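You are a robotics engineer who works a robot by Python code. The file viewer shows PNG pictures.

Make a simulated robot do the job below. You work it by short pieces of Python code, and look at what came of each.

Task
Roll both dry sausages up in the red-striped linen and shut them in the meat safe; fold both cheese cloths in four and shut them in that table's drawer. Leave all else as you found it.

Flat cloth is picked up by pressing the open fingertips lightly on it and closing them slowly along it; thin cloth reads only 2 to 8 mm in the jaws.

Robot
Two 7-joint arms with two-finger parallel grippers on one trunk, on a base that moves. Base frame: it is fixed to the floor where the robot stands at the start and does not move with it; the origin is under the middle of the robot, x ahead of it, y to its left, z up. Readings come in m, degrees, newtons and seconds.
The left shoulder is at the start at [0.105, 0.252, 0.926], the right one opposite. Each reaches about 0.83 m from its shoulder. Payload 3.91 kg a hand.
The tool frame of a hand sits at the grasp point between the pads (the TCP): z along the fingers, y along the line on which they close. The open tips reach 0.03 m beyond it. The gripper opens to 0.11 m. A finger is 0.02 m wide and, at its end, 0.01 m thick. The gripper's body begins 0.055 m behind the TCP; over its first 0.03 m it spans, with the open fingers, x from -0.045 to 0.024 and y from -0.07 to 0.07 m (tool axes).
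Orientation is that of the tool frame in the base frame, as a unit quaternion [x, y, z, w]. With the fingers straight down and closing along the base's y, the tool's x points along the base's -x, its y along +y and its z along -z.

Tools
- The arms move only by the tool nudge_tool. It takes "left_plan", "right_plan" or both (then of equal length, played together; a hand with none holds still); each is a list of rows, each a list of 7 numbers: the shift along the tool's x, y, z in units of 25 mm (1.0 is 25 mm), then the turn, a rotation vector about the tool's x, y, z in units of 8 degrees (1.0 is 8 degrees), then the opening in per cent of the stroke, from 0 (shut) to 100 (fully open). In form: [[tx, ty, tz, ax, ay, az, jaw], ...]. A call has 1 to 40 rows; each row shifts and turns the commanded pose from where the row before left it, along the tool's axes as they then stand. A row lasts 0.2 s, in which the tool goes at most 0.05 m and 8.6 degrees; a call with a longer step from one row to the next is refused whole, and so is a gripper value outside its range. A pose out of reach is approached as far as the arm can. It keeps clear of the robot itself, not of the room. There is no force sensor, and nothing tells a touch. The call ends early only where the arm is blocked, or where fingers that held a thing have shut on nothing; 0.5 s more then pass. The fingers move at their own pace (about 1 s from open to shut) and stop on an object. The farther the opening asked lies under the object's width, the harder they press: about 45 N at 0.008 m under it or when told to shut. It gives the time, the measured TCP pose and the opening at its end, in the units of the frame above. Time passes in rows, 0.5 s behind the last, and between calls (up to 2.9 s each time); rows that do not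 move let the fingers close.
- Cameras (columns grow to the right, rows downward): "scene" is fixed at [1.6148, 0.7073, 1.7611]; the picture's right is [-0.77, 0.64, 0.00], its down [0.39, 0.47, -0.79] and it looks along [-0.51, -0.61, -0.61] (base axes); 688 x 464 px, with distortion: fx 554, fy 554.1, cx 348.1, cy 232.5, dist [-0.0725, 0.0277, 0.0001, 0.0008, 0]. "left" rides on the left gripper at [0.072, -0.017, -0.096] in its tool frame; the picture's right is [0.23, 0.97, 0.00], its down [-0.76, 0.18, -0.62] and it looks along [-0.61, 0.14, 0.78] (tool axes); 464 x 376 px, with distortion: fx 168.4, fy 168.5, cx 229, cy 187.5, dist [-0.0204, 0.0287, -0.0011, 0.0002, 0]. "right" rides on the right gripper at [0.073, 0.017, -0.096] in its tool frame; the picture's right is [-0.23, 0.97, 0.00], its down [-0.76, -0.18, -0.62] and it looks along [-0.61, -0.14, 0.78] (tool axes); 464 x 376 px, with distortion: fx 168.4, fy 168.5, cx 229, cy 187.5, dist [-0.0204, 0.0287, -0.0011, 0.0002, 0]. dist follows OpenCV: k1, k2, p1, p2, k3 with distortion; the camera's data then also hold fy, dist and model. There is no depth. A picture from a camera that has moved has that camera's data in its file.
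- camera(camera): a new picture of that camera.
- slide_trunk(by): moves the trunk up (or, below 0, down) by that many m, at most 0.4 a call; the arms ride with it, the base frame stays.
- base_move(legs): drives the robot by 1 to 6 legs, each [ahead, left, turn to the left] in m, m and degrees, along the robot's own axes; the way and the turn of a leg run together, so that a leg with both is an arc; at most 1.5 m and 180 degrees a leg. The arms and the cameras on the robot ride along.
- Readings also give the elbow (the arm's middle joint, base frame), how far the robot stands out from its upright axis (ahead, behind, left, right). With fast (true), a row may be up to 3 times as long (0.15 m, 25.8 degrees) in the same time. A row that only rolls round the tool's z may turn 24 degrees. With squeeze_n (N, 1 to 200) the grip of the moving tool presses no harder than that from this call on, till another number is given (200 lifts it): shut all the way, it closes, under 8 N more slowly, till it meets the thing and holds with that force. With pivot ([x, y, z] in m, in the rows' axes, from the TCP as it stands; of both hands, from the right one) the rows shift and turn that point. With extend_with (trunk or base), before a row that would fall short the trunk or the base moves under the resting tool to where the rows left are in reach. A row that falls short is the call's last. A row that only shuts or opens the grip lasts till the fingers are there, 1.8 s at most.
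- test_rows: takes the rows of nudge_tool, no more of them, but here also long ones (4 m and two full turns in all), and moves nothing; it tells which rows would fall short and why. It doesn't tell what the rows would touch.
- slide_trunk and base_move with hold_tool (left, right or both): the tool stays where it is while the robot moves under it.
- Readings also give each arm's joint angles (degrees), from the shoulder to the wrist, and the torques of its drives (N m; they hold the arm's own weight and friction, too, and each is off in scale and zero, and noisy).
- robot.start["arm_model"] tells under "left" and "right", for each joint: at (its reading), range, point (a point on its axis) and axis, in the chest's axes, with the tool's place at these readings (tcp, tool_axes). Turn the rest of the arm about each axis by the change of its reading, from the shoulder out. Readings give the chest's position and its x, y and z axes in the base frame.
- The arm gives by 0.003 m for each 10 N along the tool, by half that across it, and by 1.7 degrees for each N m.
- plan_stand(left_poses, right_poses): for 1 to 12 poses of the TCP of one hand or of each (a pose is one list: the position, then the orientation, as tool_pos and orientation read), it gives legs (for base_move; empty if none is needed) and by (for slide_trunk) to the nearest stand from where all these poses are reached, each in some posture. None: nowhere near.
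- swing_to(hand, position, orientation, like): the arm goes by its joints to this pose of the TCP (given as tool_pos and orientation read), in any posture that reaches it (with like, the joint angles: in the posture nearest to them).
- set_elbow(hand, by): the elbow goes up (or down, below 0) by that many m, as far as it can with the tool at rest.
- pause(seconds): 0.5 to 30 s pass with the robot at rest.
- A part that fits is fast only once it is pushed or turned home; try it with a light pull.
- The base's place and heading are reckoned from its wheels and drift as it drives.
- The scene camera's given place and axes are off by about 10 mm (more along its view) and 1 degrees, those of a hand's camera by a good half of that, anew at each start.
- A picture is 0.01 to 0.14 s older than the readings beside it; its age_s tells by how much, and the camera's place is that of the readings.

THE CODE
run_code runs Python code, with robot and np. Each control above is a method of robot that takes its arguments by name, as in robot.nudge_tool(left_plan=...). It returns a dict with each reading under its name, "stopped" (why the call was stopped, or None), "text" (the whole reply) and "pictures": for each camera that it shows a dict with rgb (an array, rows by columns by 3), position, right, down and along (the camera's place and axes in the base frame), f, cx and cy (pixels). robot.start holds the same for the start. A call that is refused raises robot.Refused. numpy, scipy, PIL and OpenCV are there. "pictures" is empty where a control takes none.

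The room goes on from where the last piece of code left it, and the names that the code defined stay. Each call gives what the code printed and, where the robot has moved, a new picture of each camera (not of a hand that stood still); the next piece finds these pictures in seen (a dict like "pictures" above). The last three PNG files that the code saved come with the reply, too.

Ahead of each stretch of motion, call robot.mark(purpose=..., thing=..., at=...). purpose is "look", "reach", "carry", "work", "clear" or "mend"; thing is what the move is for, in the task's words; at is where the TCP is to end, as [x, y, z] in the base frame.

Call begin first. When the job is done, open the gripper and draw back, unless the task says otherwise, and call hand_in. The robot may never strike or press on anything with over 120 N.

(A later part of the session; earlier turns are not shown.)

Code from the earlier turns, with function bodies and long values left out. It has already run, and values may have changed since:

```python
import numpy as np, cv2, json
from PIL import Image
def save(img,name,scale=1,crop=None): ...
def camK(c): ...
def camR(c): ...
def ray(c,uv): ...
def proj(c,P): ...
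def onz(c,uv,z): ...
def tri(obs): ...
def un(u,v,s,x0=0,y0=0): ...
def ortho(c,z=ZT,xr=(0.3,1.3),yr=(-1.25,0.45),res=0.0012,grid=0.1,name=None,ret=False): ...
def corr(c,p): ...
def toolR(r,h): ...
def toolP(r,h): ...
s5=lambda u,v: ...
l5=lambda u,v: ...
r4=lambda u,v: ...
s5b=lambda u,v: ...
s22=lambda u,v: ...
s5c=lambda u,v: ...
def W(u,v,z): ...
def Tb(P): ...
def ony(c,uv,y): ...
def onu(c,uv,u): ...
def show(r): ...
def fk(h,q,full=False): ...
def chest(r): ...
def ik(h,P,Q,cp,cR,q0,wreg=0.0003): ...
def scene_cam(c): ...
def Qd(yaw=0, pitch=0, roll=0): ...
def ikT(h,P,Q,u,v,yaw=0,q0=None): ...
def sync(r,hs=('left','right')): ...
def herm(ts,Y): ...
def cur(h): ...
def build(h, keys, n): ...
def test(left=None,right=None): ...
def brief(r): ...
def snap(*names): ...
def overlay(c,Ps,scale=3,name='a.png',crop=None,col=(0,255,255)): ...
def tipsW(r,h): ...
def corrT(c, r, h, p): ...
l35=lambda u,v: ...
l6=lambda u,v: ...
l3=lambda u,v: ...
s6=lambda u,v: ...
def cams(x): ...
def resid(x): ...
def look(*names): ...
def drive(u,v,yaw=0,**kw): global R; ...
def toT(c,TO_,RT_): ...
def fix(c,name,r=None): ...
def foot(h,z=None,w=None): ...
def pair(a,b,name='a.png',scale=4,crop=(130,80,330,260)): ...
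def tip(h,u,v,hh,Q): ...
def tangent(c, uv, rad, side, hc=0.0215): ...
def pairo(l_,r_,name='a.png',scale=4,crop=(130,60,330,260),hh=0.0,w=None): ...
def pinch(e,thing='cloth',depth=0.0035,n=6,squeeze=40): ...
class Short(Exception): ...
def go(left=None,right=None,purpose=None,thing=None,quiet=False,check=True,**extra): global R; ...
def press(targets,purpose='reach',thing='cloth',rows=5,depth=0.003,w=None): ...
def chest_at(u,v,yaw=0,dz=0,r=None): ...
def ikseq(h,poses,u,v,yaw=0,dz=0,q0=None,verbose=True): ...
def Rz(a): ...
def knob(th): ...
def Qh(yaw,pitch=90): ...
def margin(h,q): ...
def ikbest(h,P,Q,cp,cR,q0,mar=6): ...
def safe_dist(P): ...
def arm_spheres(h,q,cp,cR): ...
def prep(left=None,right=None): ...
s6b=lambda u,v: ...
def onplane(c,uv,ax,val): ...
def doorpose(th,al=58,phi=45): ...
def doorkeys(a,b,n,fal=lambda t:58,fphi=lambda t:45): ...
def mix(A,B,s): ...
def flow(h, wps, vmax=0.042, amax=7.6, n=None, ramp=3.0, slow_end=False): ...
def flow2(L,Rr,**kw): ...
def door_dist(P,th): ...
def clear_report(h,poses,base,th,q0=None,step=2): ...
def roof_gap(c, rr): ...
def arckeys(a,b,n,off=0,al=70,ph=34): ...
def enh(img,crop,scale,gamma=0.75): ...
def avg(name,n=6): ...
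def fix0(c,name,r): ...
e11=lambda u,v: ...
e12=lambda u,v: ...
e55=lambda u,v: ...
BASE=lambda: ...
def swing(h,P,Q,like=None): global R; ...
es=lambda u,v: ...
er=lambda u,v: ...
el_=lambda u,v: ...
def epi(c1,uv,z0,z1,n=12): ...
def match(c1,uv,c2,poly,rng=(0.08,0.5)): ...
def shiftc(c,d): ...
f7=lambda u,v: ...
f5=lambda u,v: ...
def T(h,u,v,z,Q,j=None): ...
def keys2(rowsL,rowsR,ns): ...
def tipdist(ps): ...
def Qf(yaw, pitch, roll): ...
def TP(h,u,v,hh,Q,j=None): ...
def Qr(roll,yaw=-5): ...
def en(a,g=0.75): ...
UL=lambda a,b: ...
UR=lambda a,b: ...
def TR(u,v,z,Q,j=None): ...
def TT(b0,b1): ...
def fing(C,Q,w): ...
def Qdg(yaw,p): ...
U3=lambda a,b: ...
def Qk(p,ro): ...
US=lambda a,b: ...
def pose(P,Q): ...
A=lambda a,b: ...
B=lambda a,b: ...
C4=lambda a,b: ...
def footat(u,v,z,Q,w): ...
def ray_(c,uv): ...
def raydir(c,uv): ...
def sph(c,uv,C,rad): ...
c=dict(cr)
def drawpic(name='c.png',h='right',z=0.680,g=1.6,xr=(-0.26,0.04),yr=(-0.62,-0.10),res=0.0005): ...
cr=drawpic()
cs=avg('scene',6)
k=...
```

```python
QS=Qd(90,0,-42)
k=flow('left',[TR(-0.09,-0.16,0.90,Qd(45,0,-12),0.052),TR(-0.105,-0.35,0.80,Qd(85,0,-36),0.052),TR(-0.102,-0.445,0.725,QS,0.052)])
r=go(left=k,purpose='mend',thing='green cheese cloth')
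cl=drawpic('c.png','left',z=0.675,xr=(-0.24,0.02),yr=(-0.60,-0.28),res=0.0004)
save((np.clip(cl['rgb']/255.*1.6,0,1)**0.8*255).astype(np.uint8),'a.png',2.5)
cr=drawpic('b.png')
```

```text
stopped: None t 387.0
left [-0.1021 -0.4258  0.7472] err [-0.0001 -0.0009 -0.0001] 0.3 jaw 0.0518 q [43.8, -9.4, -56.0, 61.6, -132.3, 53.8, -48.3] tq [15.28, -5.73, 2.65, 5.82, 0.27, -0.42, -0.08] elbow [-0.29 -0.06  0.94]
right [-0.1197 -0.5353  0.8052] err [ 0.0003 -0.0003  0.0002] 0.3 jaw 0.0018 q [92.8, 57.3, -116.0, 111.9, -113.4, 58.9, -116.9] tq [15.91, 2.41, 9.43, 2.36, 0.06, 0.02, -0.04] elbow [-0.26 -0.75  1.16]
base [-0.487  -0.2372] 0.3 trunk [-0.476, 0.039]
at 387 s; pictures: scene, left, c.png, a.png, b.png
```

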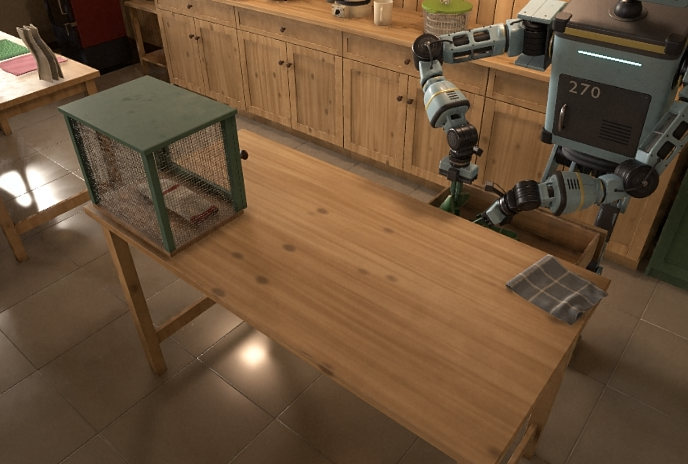

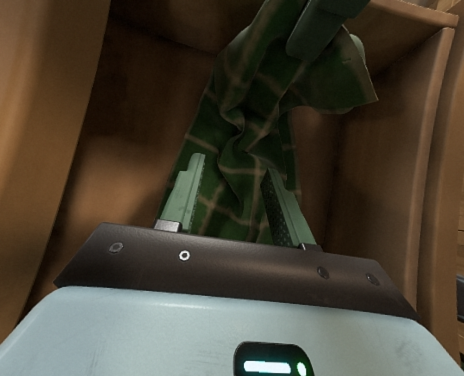

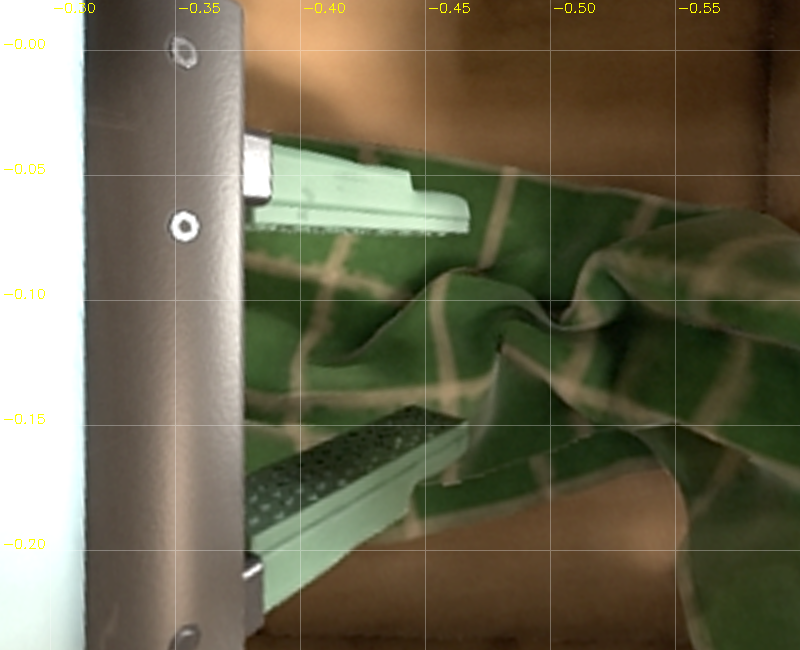

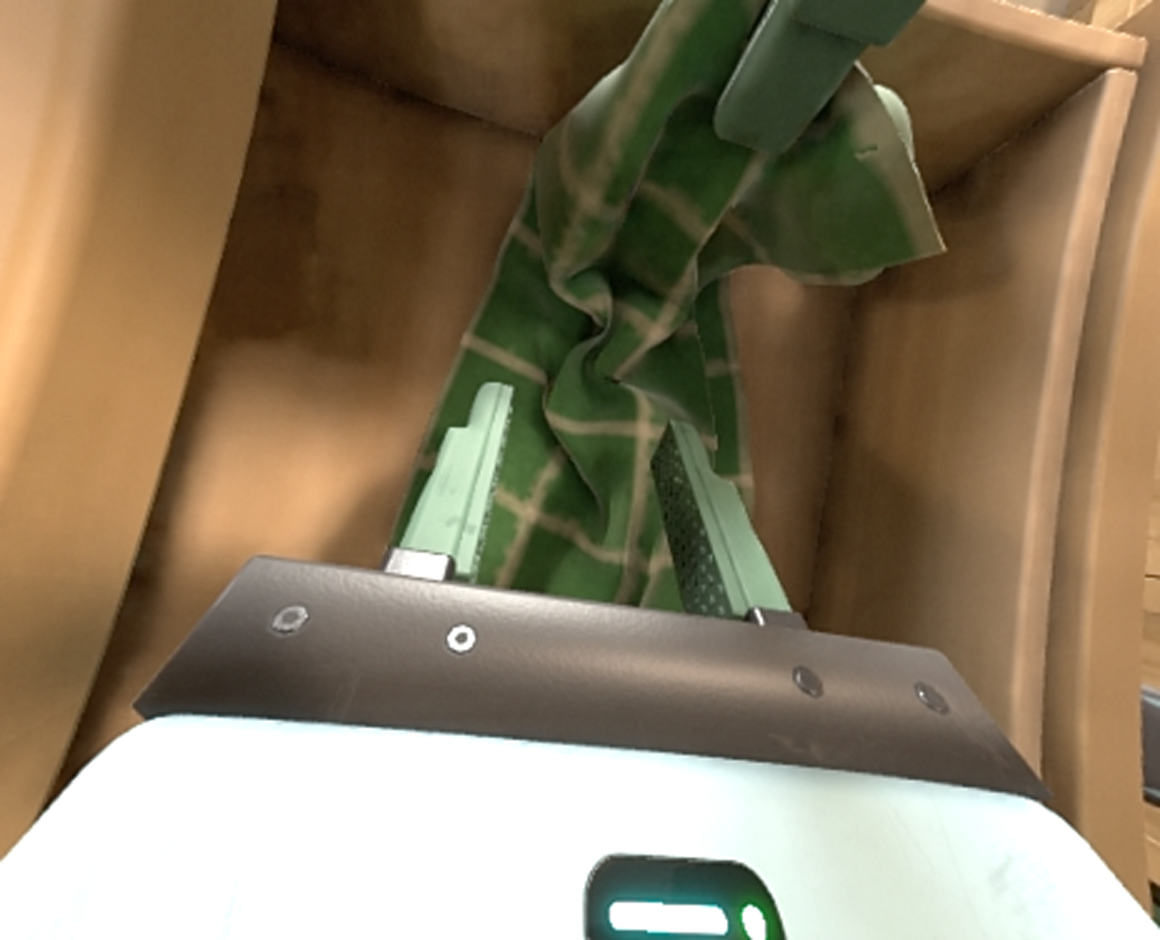

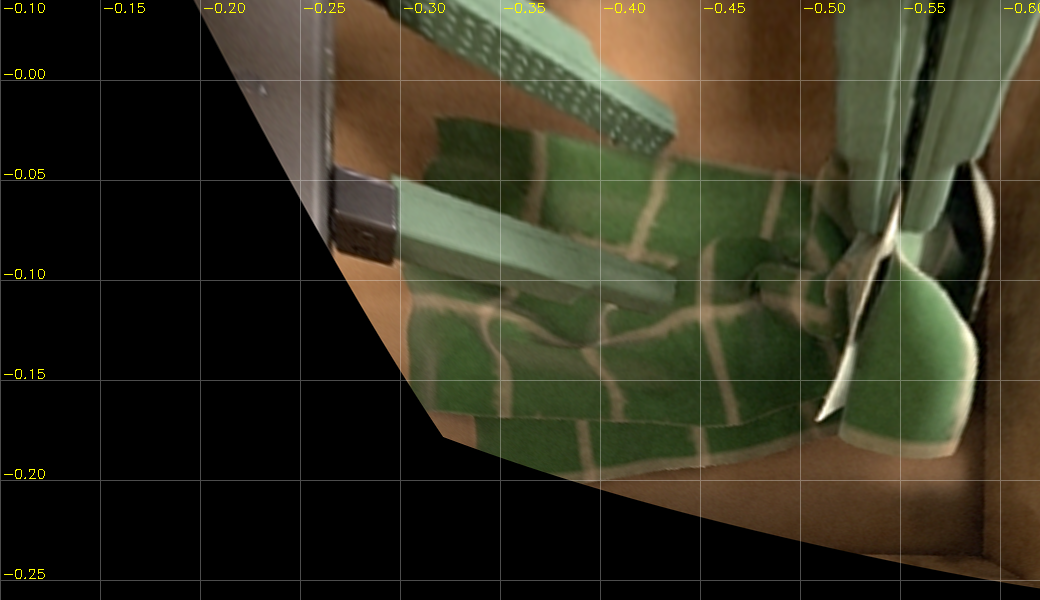

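```python
QS=Qd(90,0,-45)
k=[(3,)+TR(-0.110,-0.472,0.700,QS,0.060),(5,)+TR(-0.110,-0.480,0.684,QS,0.060),(7,)+TR(-0.110,-0.480,0.6755,QS,0.060)]
test(left=k+[(14,)+TR(-0.118,-0.480,0.6755,QS,0.11)])
r=go(left=k,purpose='mend',thing='green cheese cloth')
cl=avg('left',4);save((np.clip(cl['rgb']/255.*1.6,0,1)**0.8*255).astype(np.uint8),'a.png',2.5)
cr=drawpic('b.png')
```

```text
every row is in reach
Traceback (most recent call last):
  File "code189", line 4, in <module>
    r=go(left=k,purpose='mend',thing='green cheese cloth')
  File "code32", line 9, in go
    if 'every row is in reach' not in t['text']: raise Short(t['text'][:900])
                                                 ^^^^^^^^^^^^^^^^^^^^^^^^^^^^
Short: left hand would fall short: row 7 (row 7: the arm would meet the robot's body; short by 0.003 m and 0.0 degrees; the last pose is in reach with the trunk moved by -0.05 m; with extend_with the robot looks for a place from which the rows are in reach)
at 387 s; pictures: scene
```

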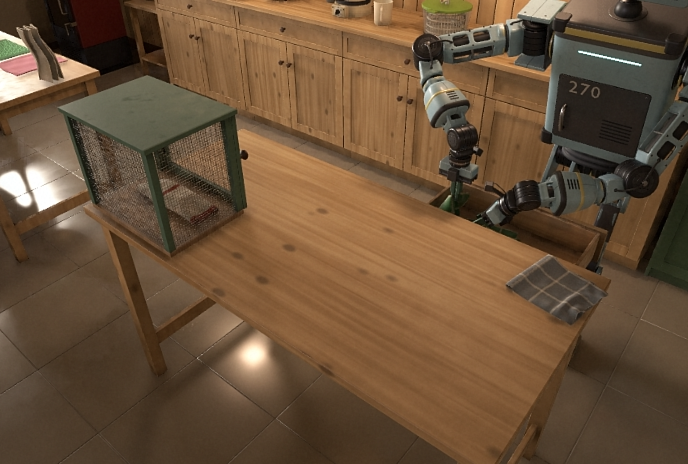

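```python
for ro,v in ((-45,-0.472),(-48,-0.478),(-48,-0.472),(-50,-0.478)):
    QS=Qd(90,0,ro)
    k=[(3,)+TR(-0.110,v+0.008,0.700,QS,0.060),(5,)+TR(-0.110,v,0.684,QS,0.060),(7,)+TR(-0.110,v,0.672,QS,0.060)]
    print(ro,v);test(left=k);test(left=k+[(8,)+TR(-0.118,v,0.672,QS,0.11)])
```

```text
-45 -0.472
every row is in reach
every row is in reach
-48 -0.478
every row is in reach
every row is in reach
-48 -0.472
every row is in reach
every row is in reach
-50 -0.478
every row is in reach
every row is in reach
at 387 s; pictures: scene
```

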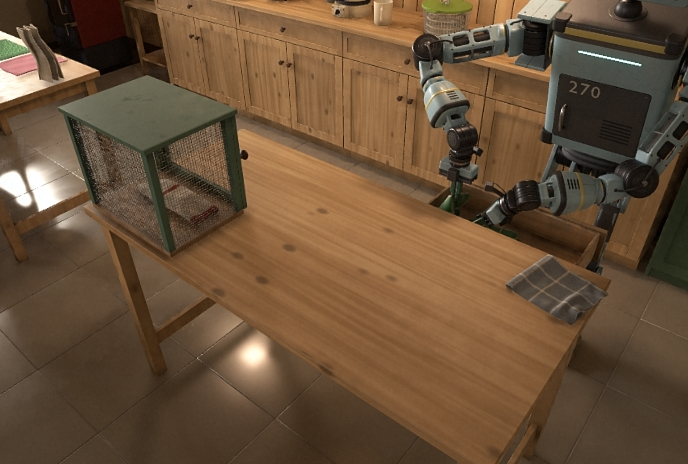

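```python
QS=Qd(90,0,-48)
k=[(3,)+TR(-0.110,-0.468,0.700,QS,0.060),(5,)+TR(-0.110,-0.475,0.684,QS,0.060),(7,)+TR(-0.110,-0.475,0.676,QS,0.060)]
r=go(left=k,purpose='mend',thing='green cheese cloth')
cl=avg('left',4);save((np.clip(cl['rgb']/255.*1.6,0,1)**0.8*255).astype(np.uint8),'a.png',2.5)
cr=drawpic('b.png')
```

```text
stopped: None t 389.4
left [-0.1099 -0.4529  0.6985] err [ 0.0001 -0.0002  0.0024] 0.3 jaw 0.0598 q [53.7, -12.8, -80.6, 40.3, -93.2, 30.3, -64.6] tq [13.97, -4.78, 2.83, 3.22, -0.02, -0.09, -0.05] elbow [-0.26 -0.09  0.97]
right [-0.1204 -0.535   0.805 ] err [-0.0004 -0.     -0.    ] 0.3 jaw 0.0018 q [92.8, 57.4, -116.0, 112.0, -113.4, 59.0, -116.9] tq [15.68, 1.63, 9.28, 2.07, 0.01, -0.01, -0.04] elbow [-0.26 -0.75  1.16]
base [-0.487  -0.2372] 0.3 trunk [-0.476, 0.039]
at 389 s; pictures: scene, left, a.png, b.png
```

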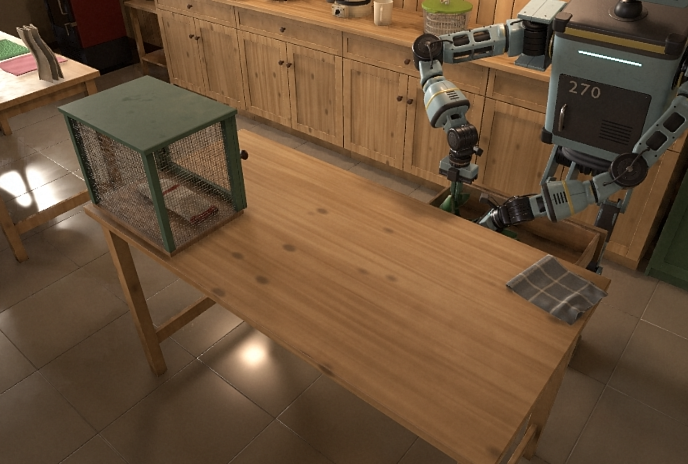

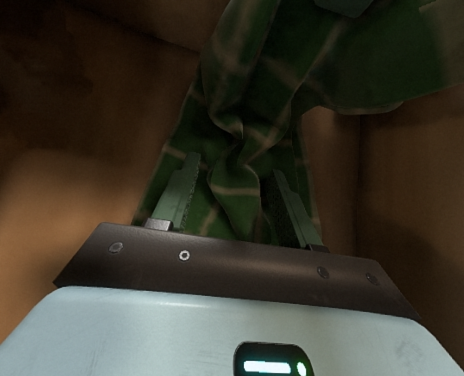

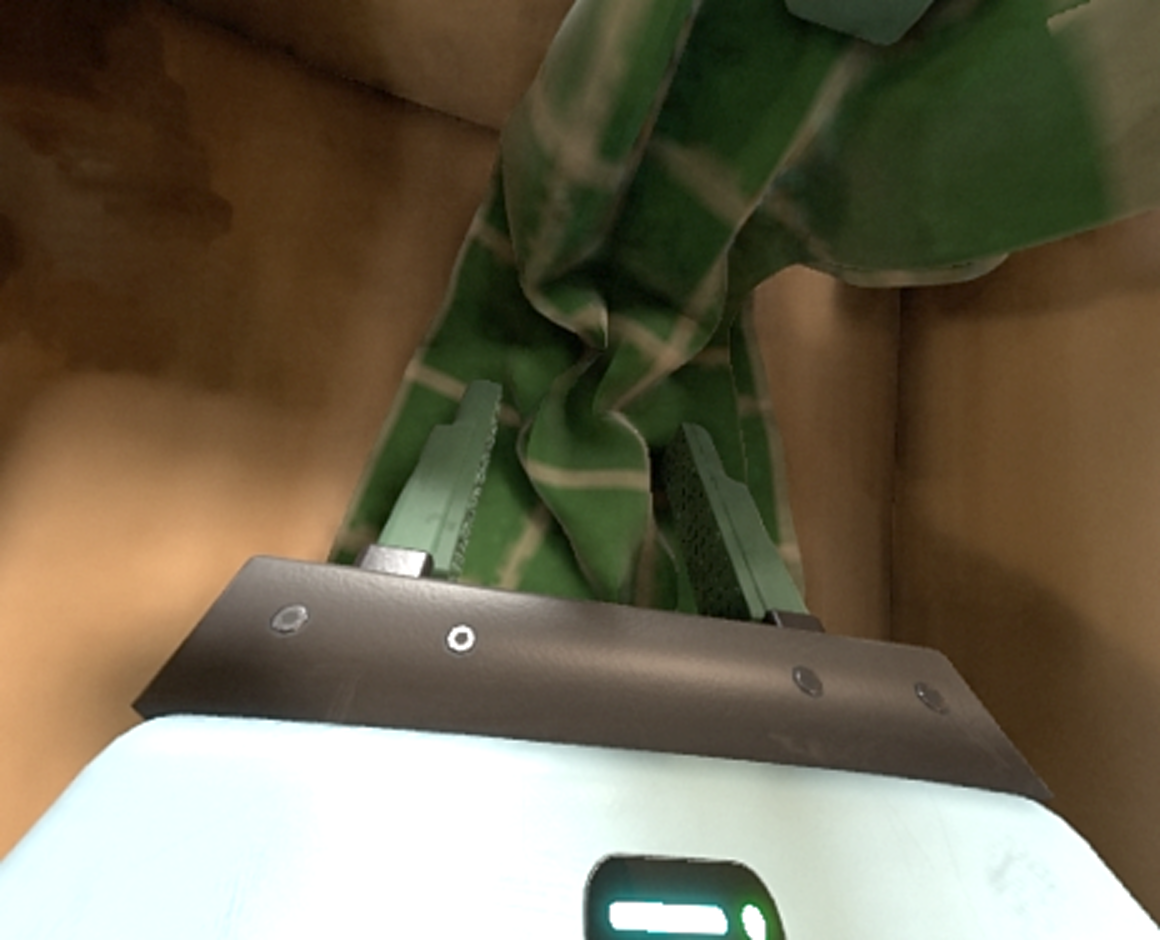

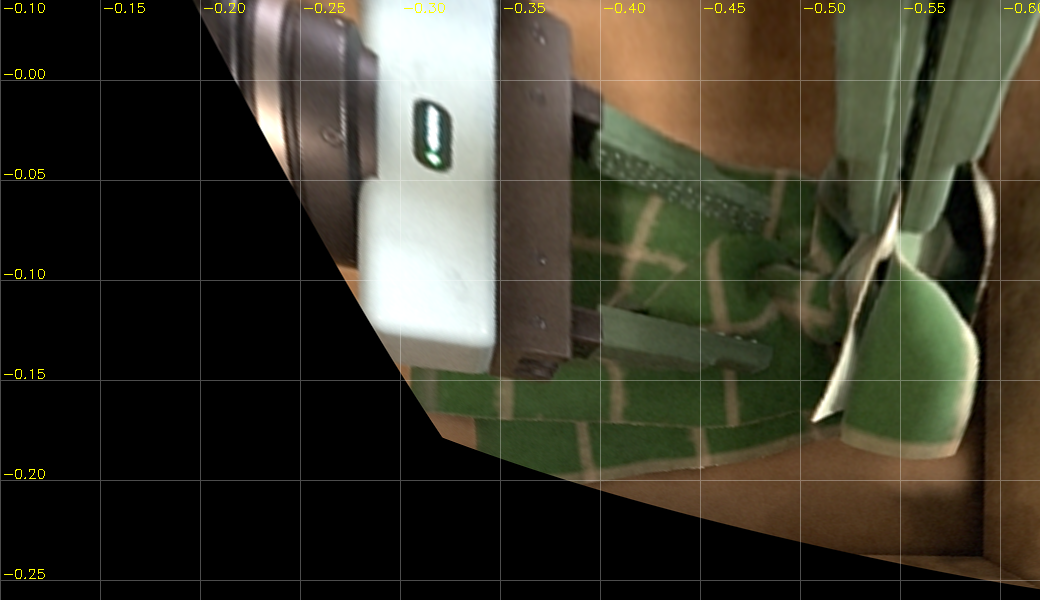

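```python
r=go(left=[(1,)+TR(-0.110,-0.475,0.675,QS,0.060),(8,)+TR(-0.118,-0.475,0.675,QS,0.11)],purpose='work',thing='green cheese cloth')
cl=avg('left',4);save((np.clip(cl['rgb']/255.*1.6,0,1)**0.8*255).astype(np.uint8),'a.png',2.5)
cr=drawpic('b.png')
```

```text
stopped: None t 391.5
left [-0.1169 -0.454   0.6984] err [ 0.0011 -0.0013  0.0033] 0.6 jaw 0.1096 q [53.4, -11.8, -81.9, 42.7, -94.8, 29.3, -61.9] tq [11.51, -4.05, 1.71, 2.18, -0.15, 0.62, -0.14] elbow [-0.26 -0.08  0.97]
right [-0.1203 -0.535   0.805 ] err [-0.0003 -0.     -0.    ] 0.3 jaw 0.0018 q [92.8, 57.4, -116.0, 112.0, -113.4, 59.0, -116.8] tq [16.29, 2.22, 9.36, 2.25, 0.04, 0.05, -0.03] elbow [-0.26 -0.75  1.16]
base [-0.487  -0.2372] 0.3 trunk [-0.476, 0.039]
at 392 s; pictures: scene, left, a.png, b.png
```

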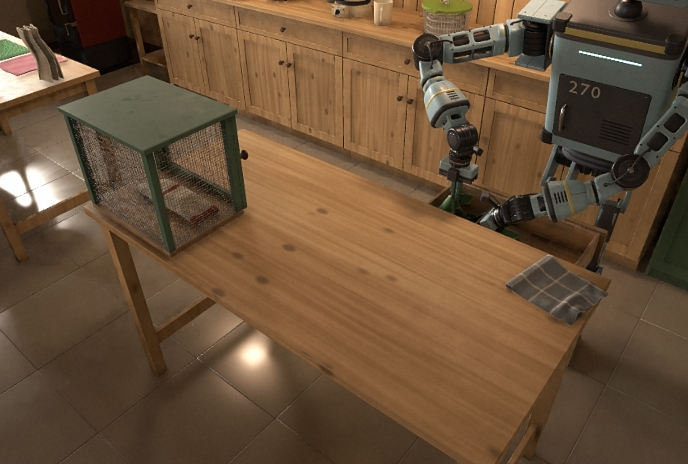

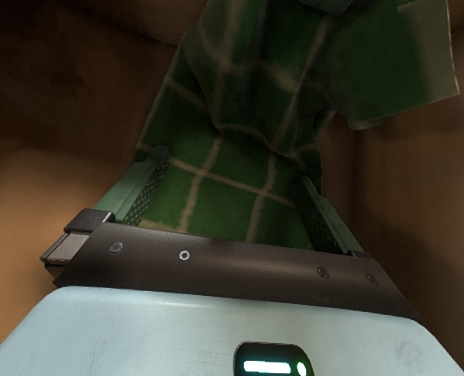

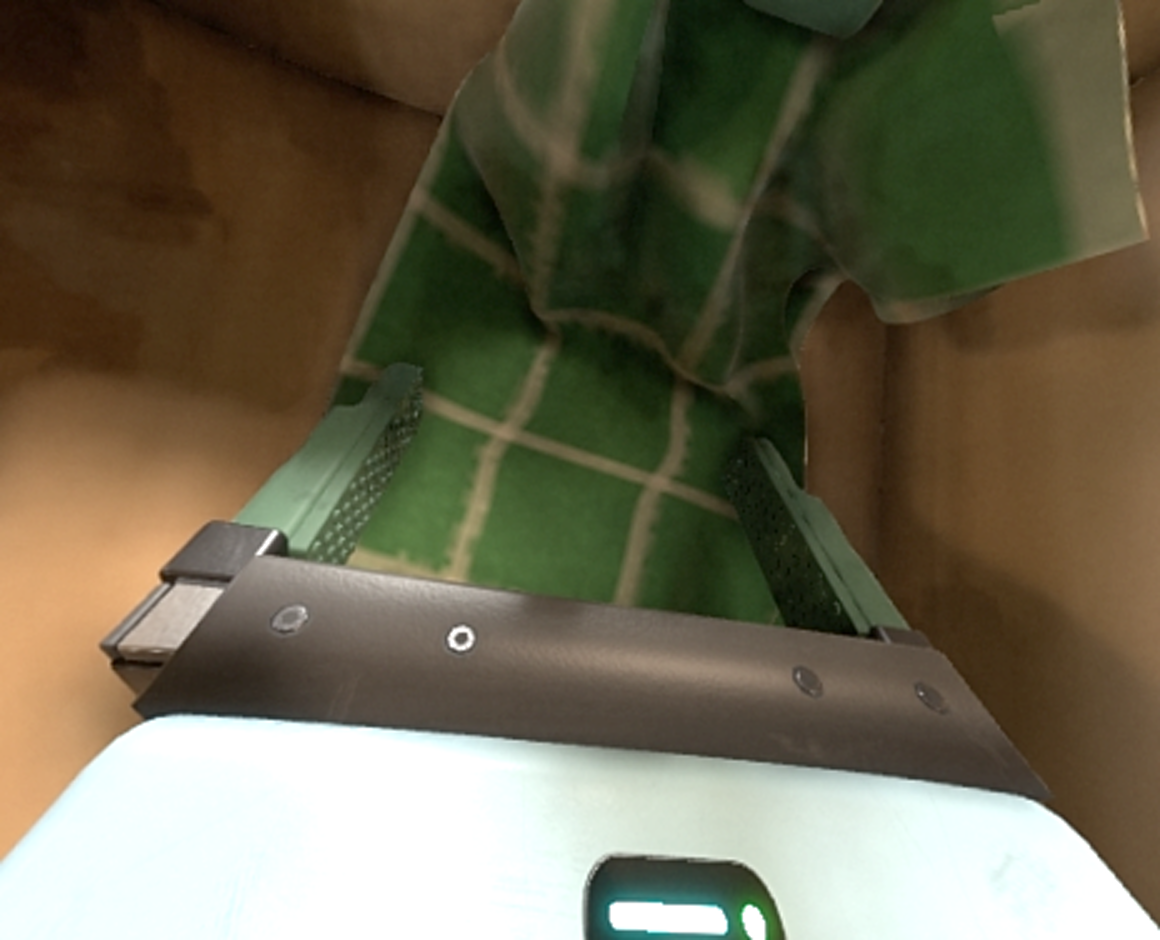

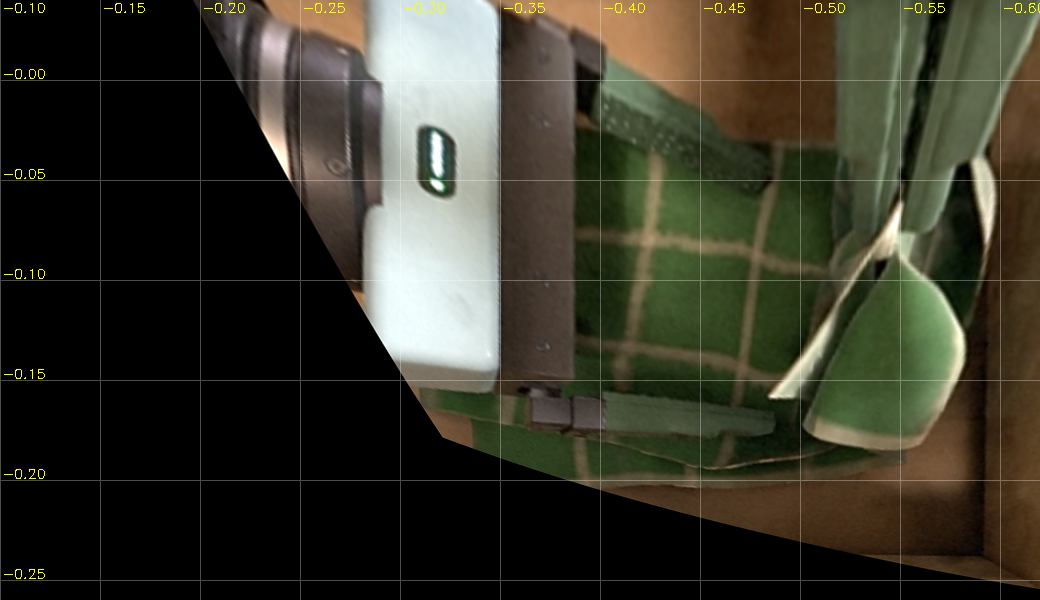

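```python
k=flow('left',[TR(-0.117,-0.472,0.695,QS,0.11),TR(-0.115,-0.43,0.725,Qd(90,0,-40),0.10),TR(-0.112,-0.33,0.745,Qd(90,0,-22),0.07)],vmax=0.035)
r=go(left=k,purpose='clear',thing='green cheese cloth')
cl=drawpic('c.png','left',z=0.675,xr=(-0.24,0.02),yr=(-0.60,-0.22),res=0.0004)
save((np.clip(cl['rgb']/255.*1.6,0,1)**0.8*255).astype(np.uint8),'a.png',2.5)
cr=drawpic('b.png')
```

```text
stopped: None t 393.5
left [-0.112  -0.3182  0.773 ] err [-0.      0.0005  0.0002] 0.2 jaw 0.0702 q [70.5, 9.5, -93.3, 84.8, -120.1, 57.1, -12.3] tq [18.66, -2.42, 8.89, 2.89, 0.03, -0.51, -0.16] elbow [-0.19  0.04  1.03]
right [-0.1201 -0.5353  0.8049] err [-0.0001 -0.0003 -0.0001] 0.3 jaw 0.0018 q [92.8, 57.4, -116.0, 112.0, -113.5, 59.0, -116.8] tq [16.49, 1.91, 9.48, 2.42, 0.03, 0.1, -0.02] elbow [-0.26 -0.75  1.16]
base [-0.487  -0.2372] 0.3 trunk [-0.476, 0.039]
at 393 s; pictures: scene, left, c.png, a.png, b.png
```

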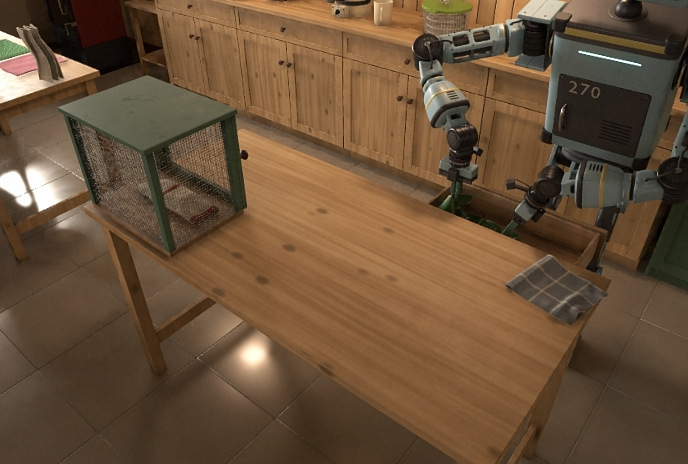

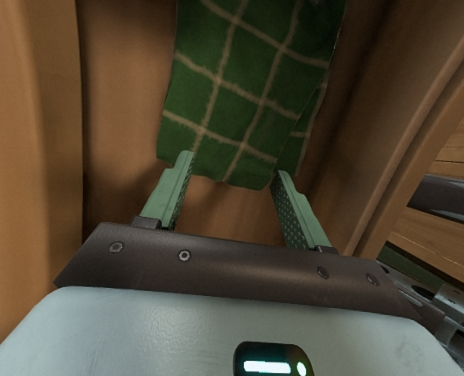

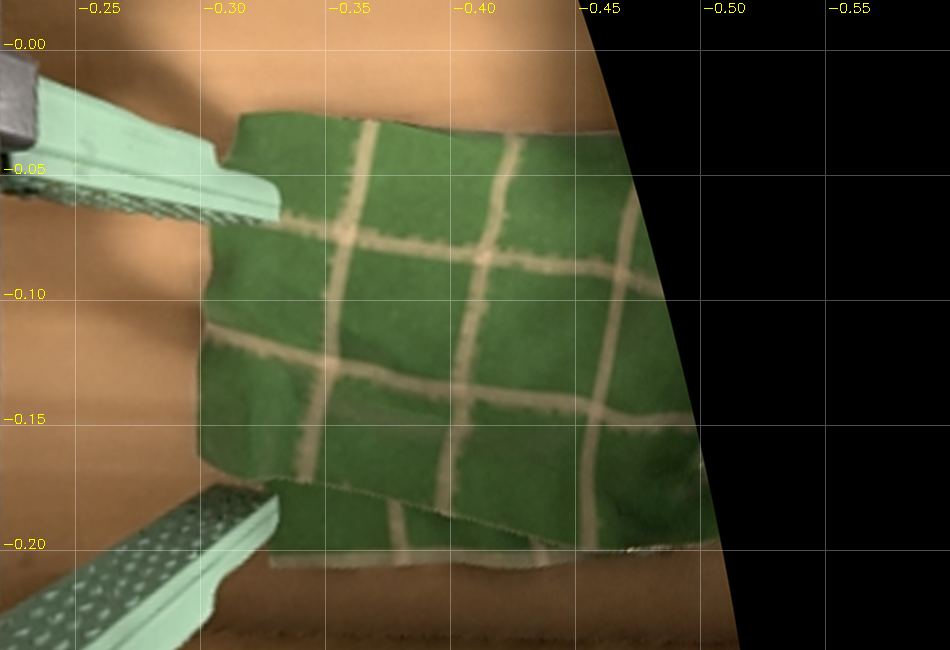

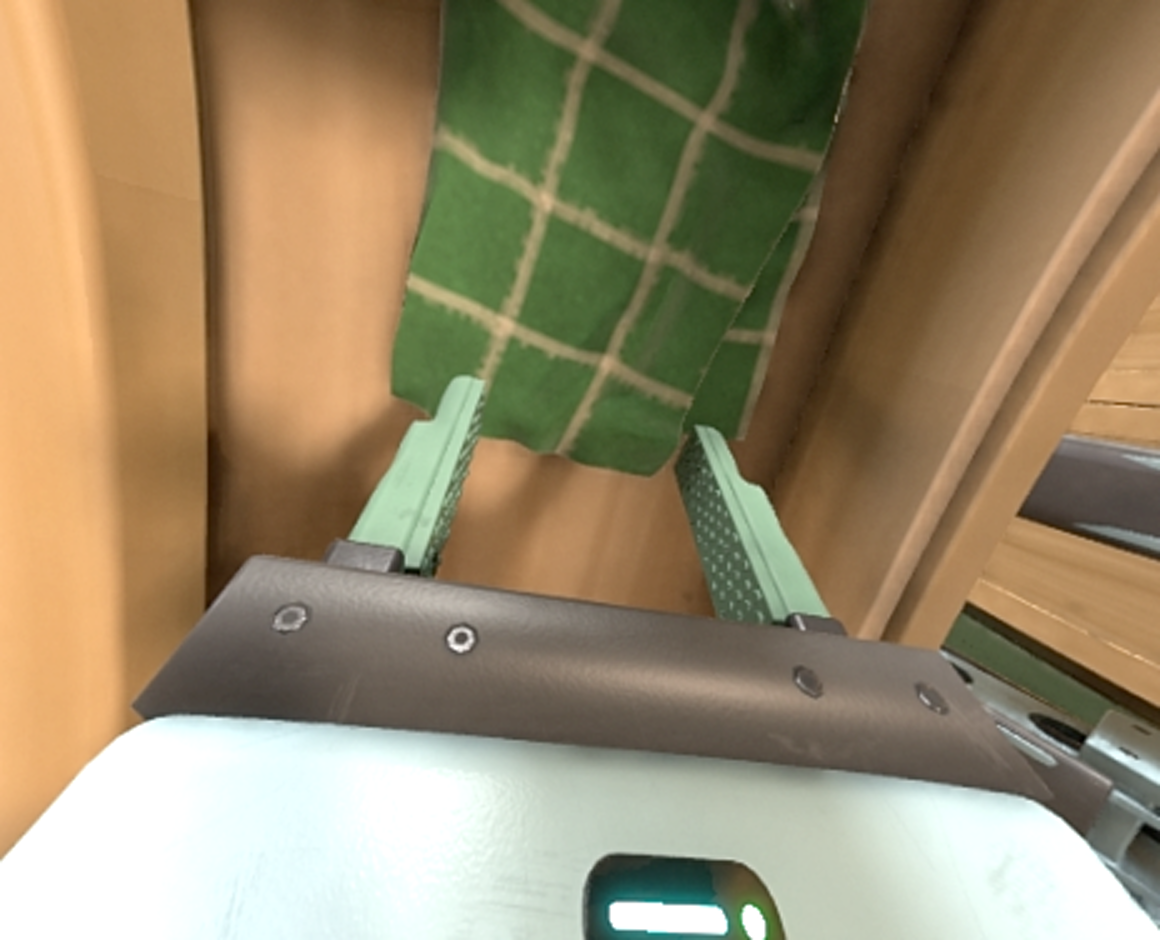

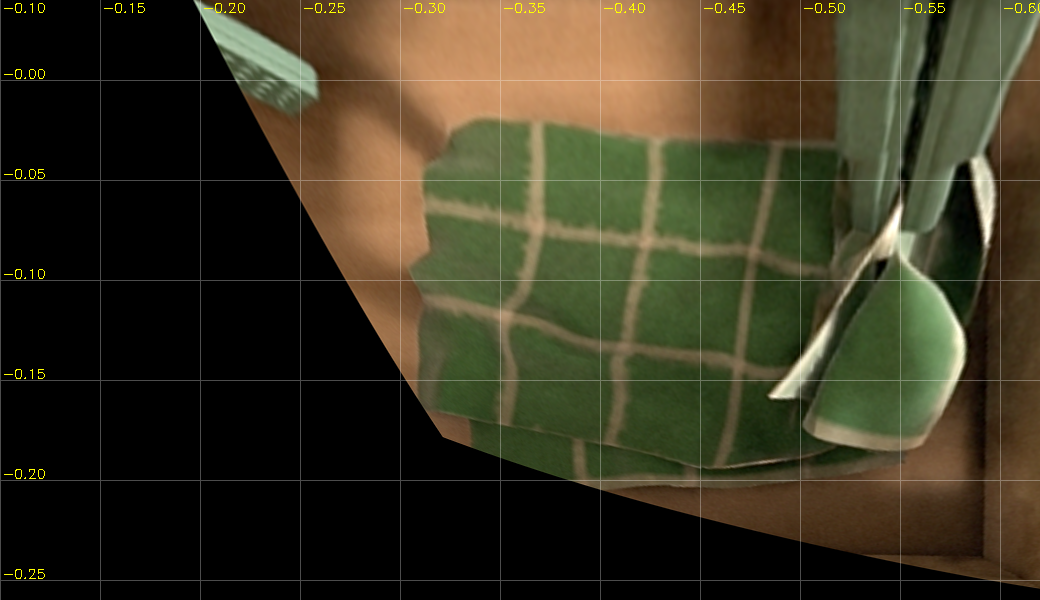

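```python
QS=Qd(90,0,-20)
k=[(3,)+TR(-0.106,-0.331,0.695,QS,0.075),(5,)+TR(-0.1055,-0.332,0.680,QS,0.075),(6,)+TR(-0.1055,-0.332,0.673,QS,0.075),(7,)+TR(-0.1055,-0.332,0.673,QS,0.075),(12,)+TR(-0.118,-0.332,0.673,QS,0.103),(13,)+TR(-0.118,-0.332,0.673,QS,0.103)]
r=go(left=k,purpose='work',thing='green cheese cloth')
cr=drawpic('b.png')
cl=avg('left',4);save((np.clip(cl['rgb']/255.*1.6,0,1)**0.8*255).astype(np.uint8),'a.png',2.5)
```

```text
stopped: None t 396.2
left [-0.1159 -0.3222  0.7035] err [ 0.0021 -0.0005  0.0023] 0.4 jaw 0.1028 q [65.2, 4.5, -96.0, 71.8, -121.9, 51.5, -17.3] tq [15.53, -2.35, 5.61, 2.58, 0.11, 0.02, -0.13] elbow [-0.21  0.01  1.  ]
right [-0.1202 -0.5351  0.8048] err [-0.0002 -0.0001 -0.0002] 0.3 jaw 0.0018 q [92.8, 57.4, -116.0, 112.0, -113.5, 59.0, -116.8] tq [16.59, 2.39, 9.39, 2.37, 0.02, 0.07, -0.02] elbow [-0.26 -0.75  1.16]
base [-0.487  -0.2372] 0.3 trunk [-0.476, 0.039]
at 396 s; pictures: scene, left, b.png, a.png
```

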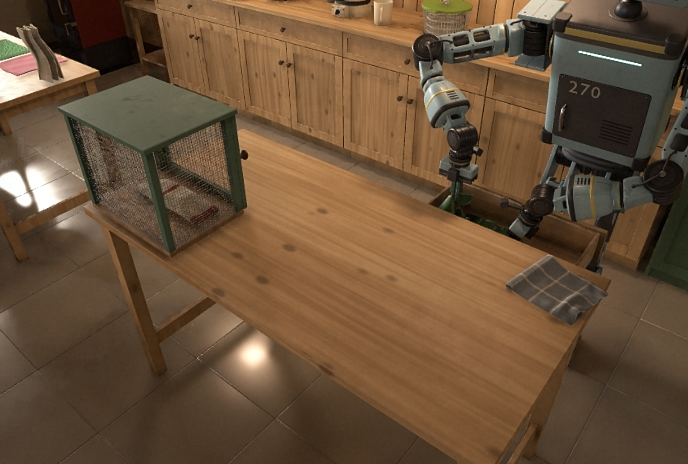

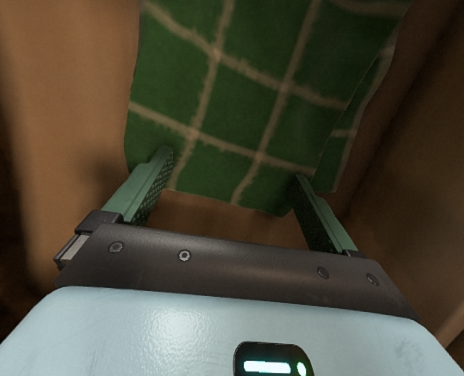

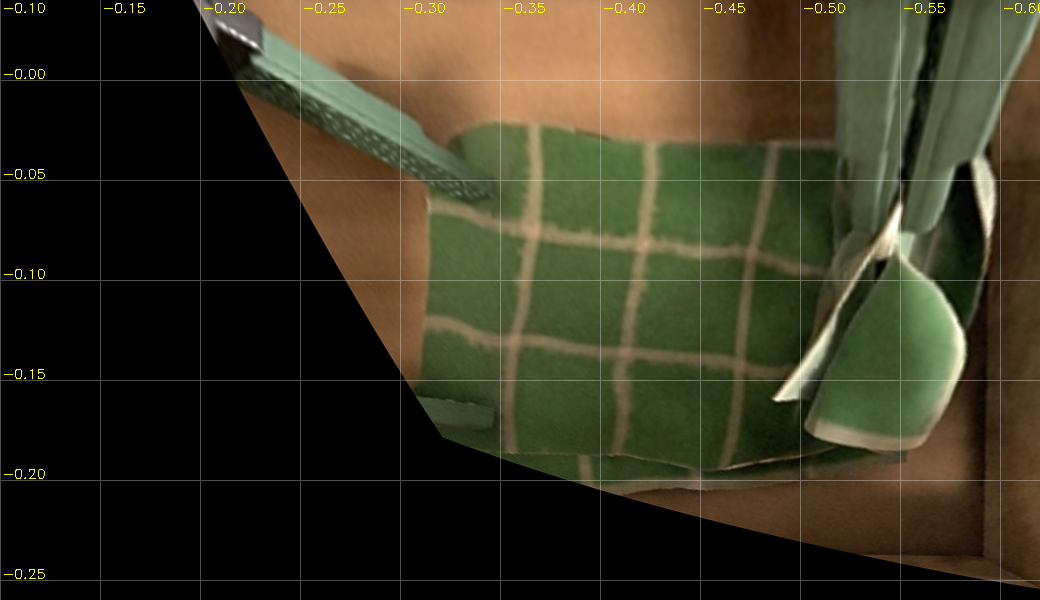

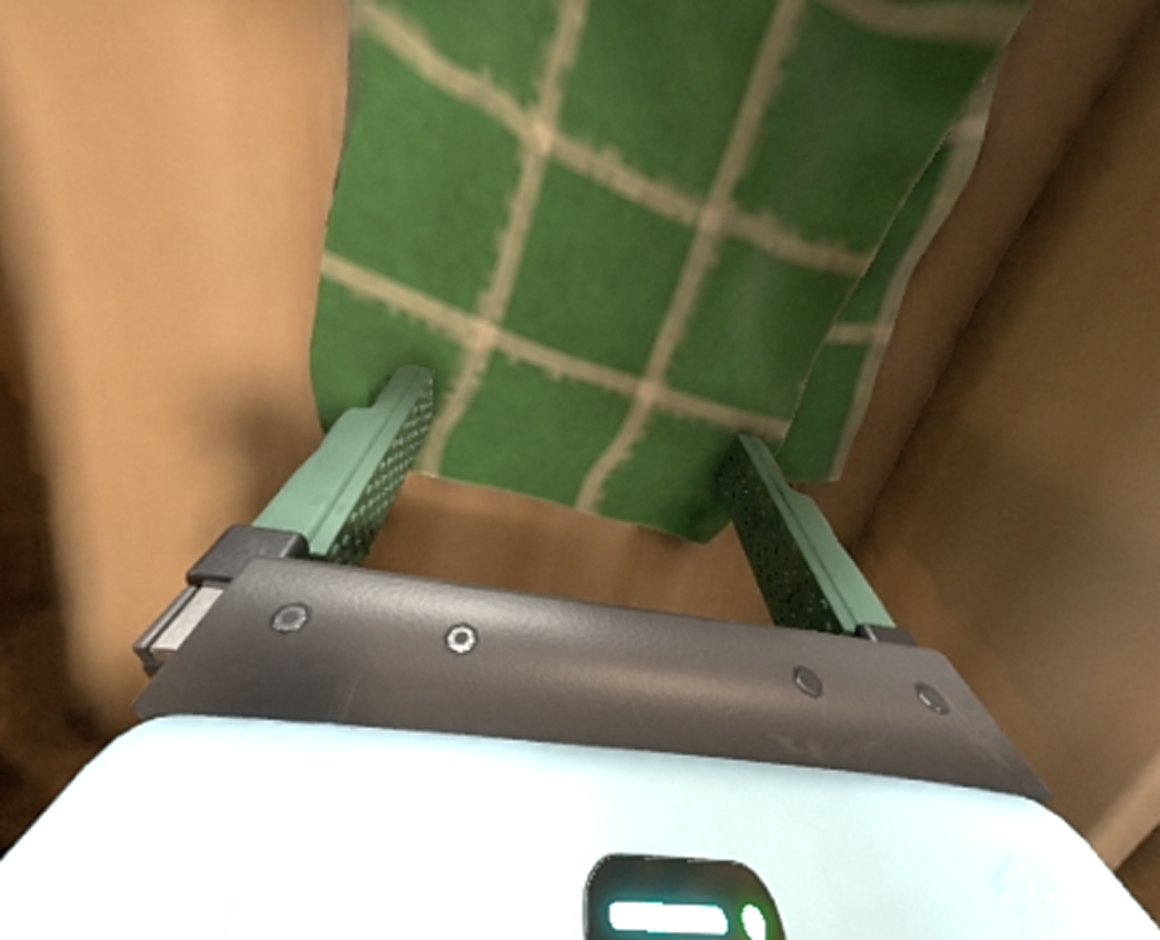

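```python
QG=Qd(168.5)
kl=flow('left',[TR(-0.118,-0.33,0.70,QS,0.10),TR(-0.112,-0.29,0.80,Qd(98,0,-12),0.085),TR(-0.04,-0.21,0.885,Qd(130,0,-3),0.06),TR(0.10,-0.19,0.875,QG,0.046)])
print(len(kl));test(left=kl)
kr=flow('right',[TR(-0.119,-0.49,0.79,Qd(0,0,-12),0.0),TR(-0.118,-0.435,0.778,Qd(0,0,-30),0.0),TR(-0.117,-0.39,0.742,Qd(0,0,-47),0.0),TR(-0.117,-0.370,0.704,Qd(0,0,-56),0.0)],vmax=0.02,amax=5,slow_end=True)
print(len(kr))
kr2=[(10,None,None,0.0)]+[(k[0]+10,)+k[1:] for k in kr]
test(left=kl,right=kr2)
```

```text
15
every row is in reach
16
every row is in reach
at 396 s; pictures: scene
```

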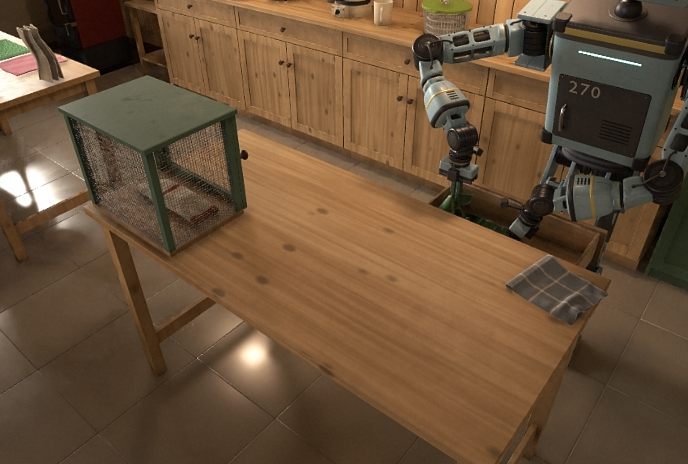

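```python
r=go(left=kl,purpose='reach',thing='grey cheese cloth')
cr=drawpic('b.png')
cl=drawpic('c.png','left',z=0.803,g=1.2,xr=(-0.05,0.28),yr=(-0.30,0.08),res=0.0004)
```

```text
stopped: None t 399.8
left [ 0.1007 -0.1898  0.905 ] err [0.0007 0.0002 0.    ] 0.2 jaw 0.0458 q [88.6, 2.4, -78.4, 47.7, -110.2, 86.1, 32.3] tq [26.81, -1.27, 7.37, 1.84, -0.02, -0.1, -0.17] elbow [-0.14  0.    1.13]
right [-0.1202 -0.5351  0.8049] err [-0.0002 -0.0001 -0.0001] 0.3 jaw 0.0018 q [92.8, 57.4, -116.0, 112.0, -113.5, 59.0, -116.8] tq [16.06, 2.5, 9.43, 2.39, 0.0, 0.08, -0.02] elbow [-0.26 -0.75  1.16]
base [-0.487  -0.2372] 0.3 trunk [-0.476, 0.039]
at 400 s; pictures: scene, left, b.png, c.png
```

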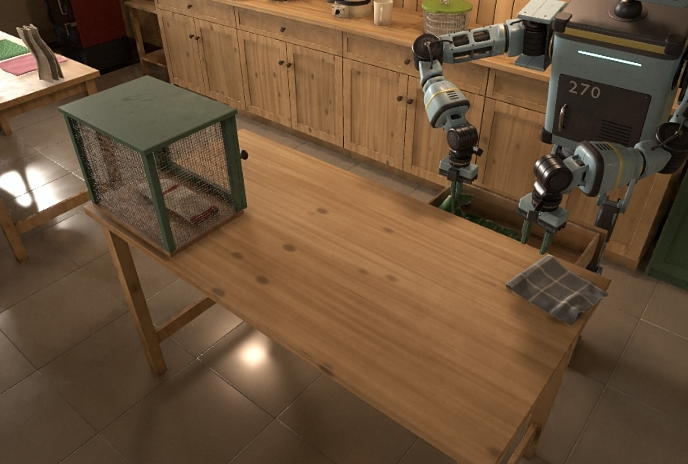

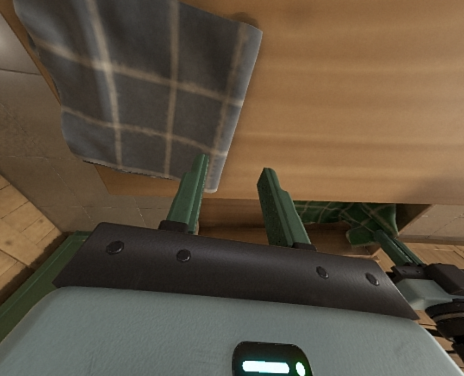

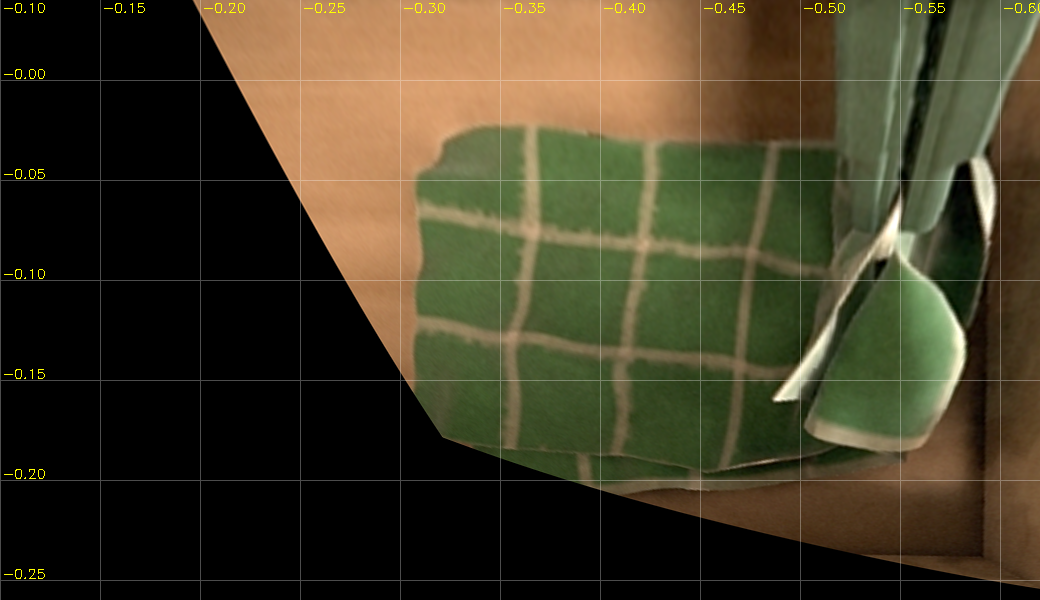

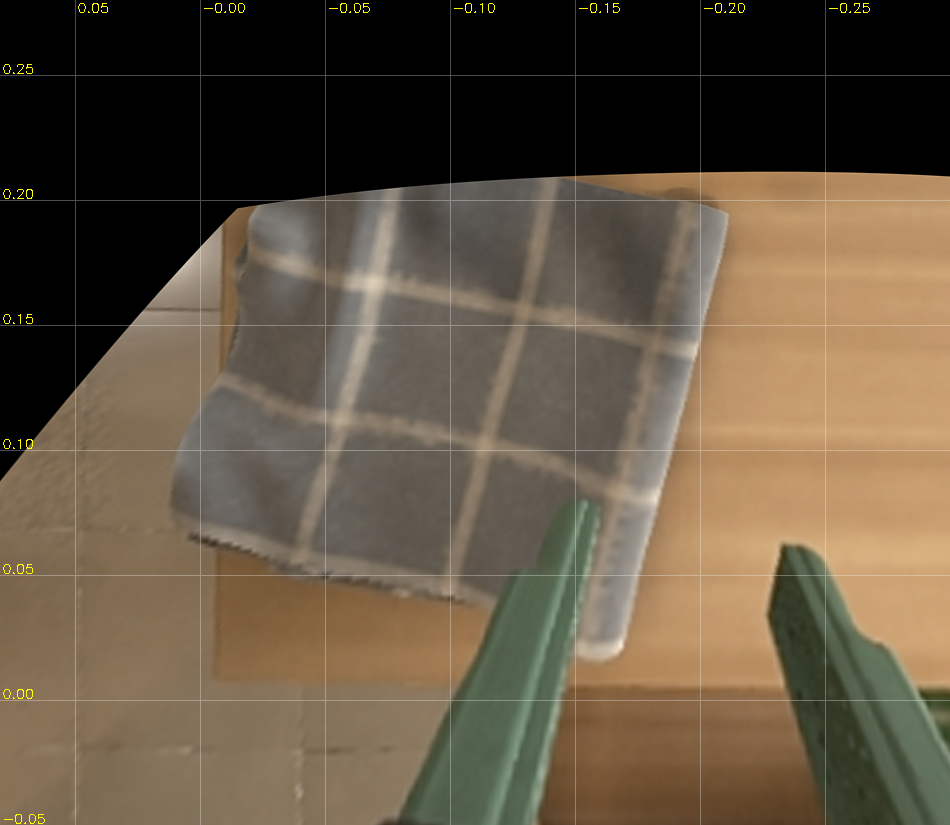

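```python
kr=flow('right',[TR(-0.119,-0.49,0.79,Qd(0,0,-12),0.0),TR(-0.118,-0.435,0.778,Qd(0,0,-30),0.0),TR(-0.117,-0.388,0.742,Qd(0,0,-47),0.0),TR(-0.117,-0.367,0.706,Qd(0,0,-56),0.0)],vmax=0.02,amax=5,slow_end=True)
r=go(right=kr,purpose='work',thing='green cheese cloth')
cr=drawpic('b.png',z=0.685,xr=(-0.26,0.04),yr=(-0.56,-0.20),res=0.0004)
save((np.clip(cr['rgb']/255.*1.6,0,1)**0.8*255).astype(np.uint8),'a.png',2.5)
cl=avg('left',6);Image.fromarray(enh(cl['rgb'],(220,170,420,280),6)).save('c.png')
```

```text
stopped: None t 403.4
left [ 0.0999 -0.1907  0.9051] err [-0.0001 -0.0007  0.0001] 0.3 jaw 0.0458 q [88.6, 2.5, -78.4, 48.1, -110.2, 86.1, 32.5] tq [26.43, -0.98, 7.02, 1.7, -0.14, 0.0, -0.09] elbow [-0.14  0.    1.13]
right [-0.1165 -0.342   0.7234] err [0.0005 0.0001 0.0006] 0.2 jaw 0.0018 q [74.1, -10.8, -126.4, 52.1, -111.8, 104.2, -99.6] tq [18.85, -3.37, 5.99, -0.25, -0.21, 1.08, -0.02] elbow [-0.19 -0.4   1.03]
base [-0.487  -0.2372] 0.3 trunk [-0.476, 0.039]
at 403 s; pictures: scene, right, b.png, a.png, c.png
```

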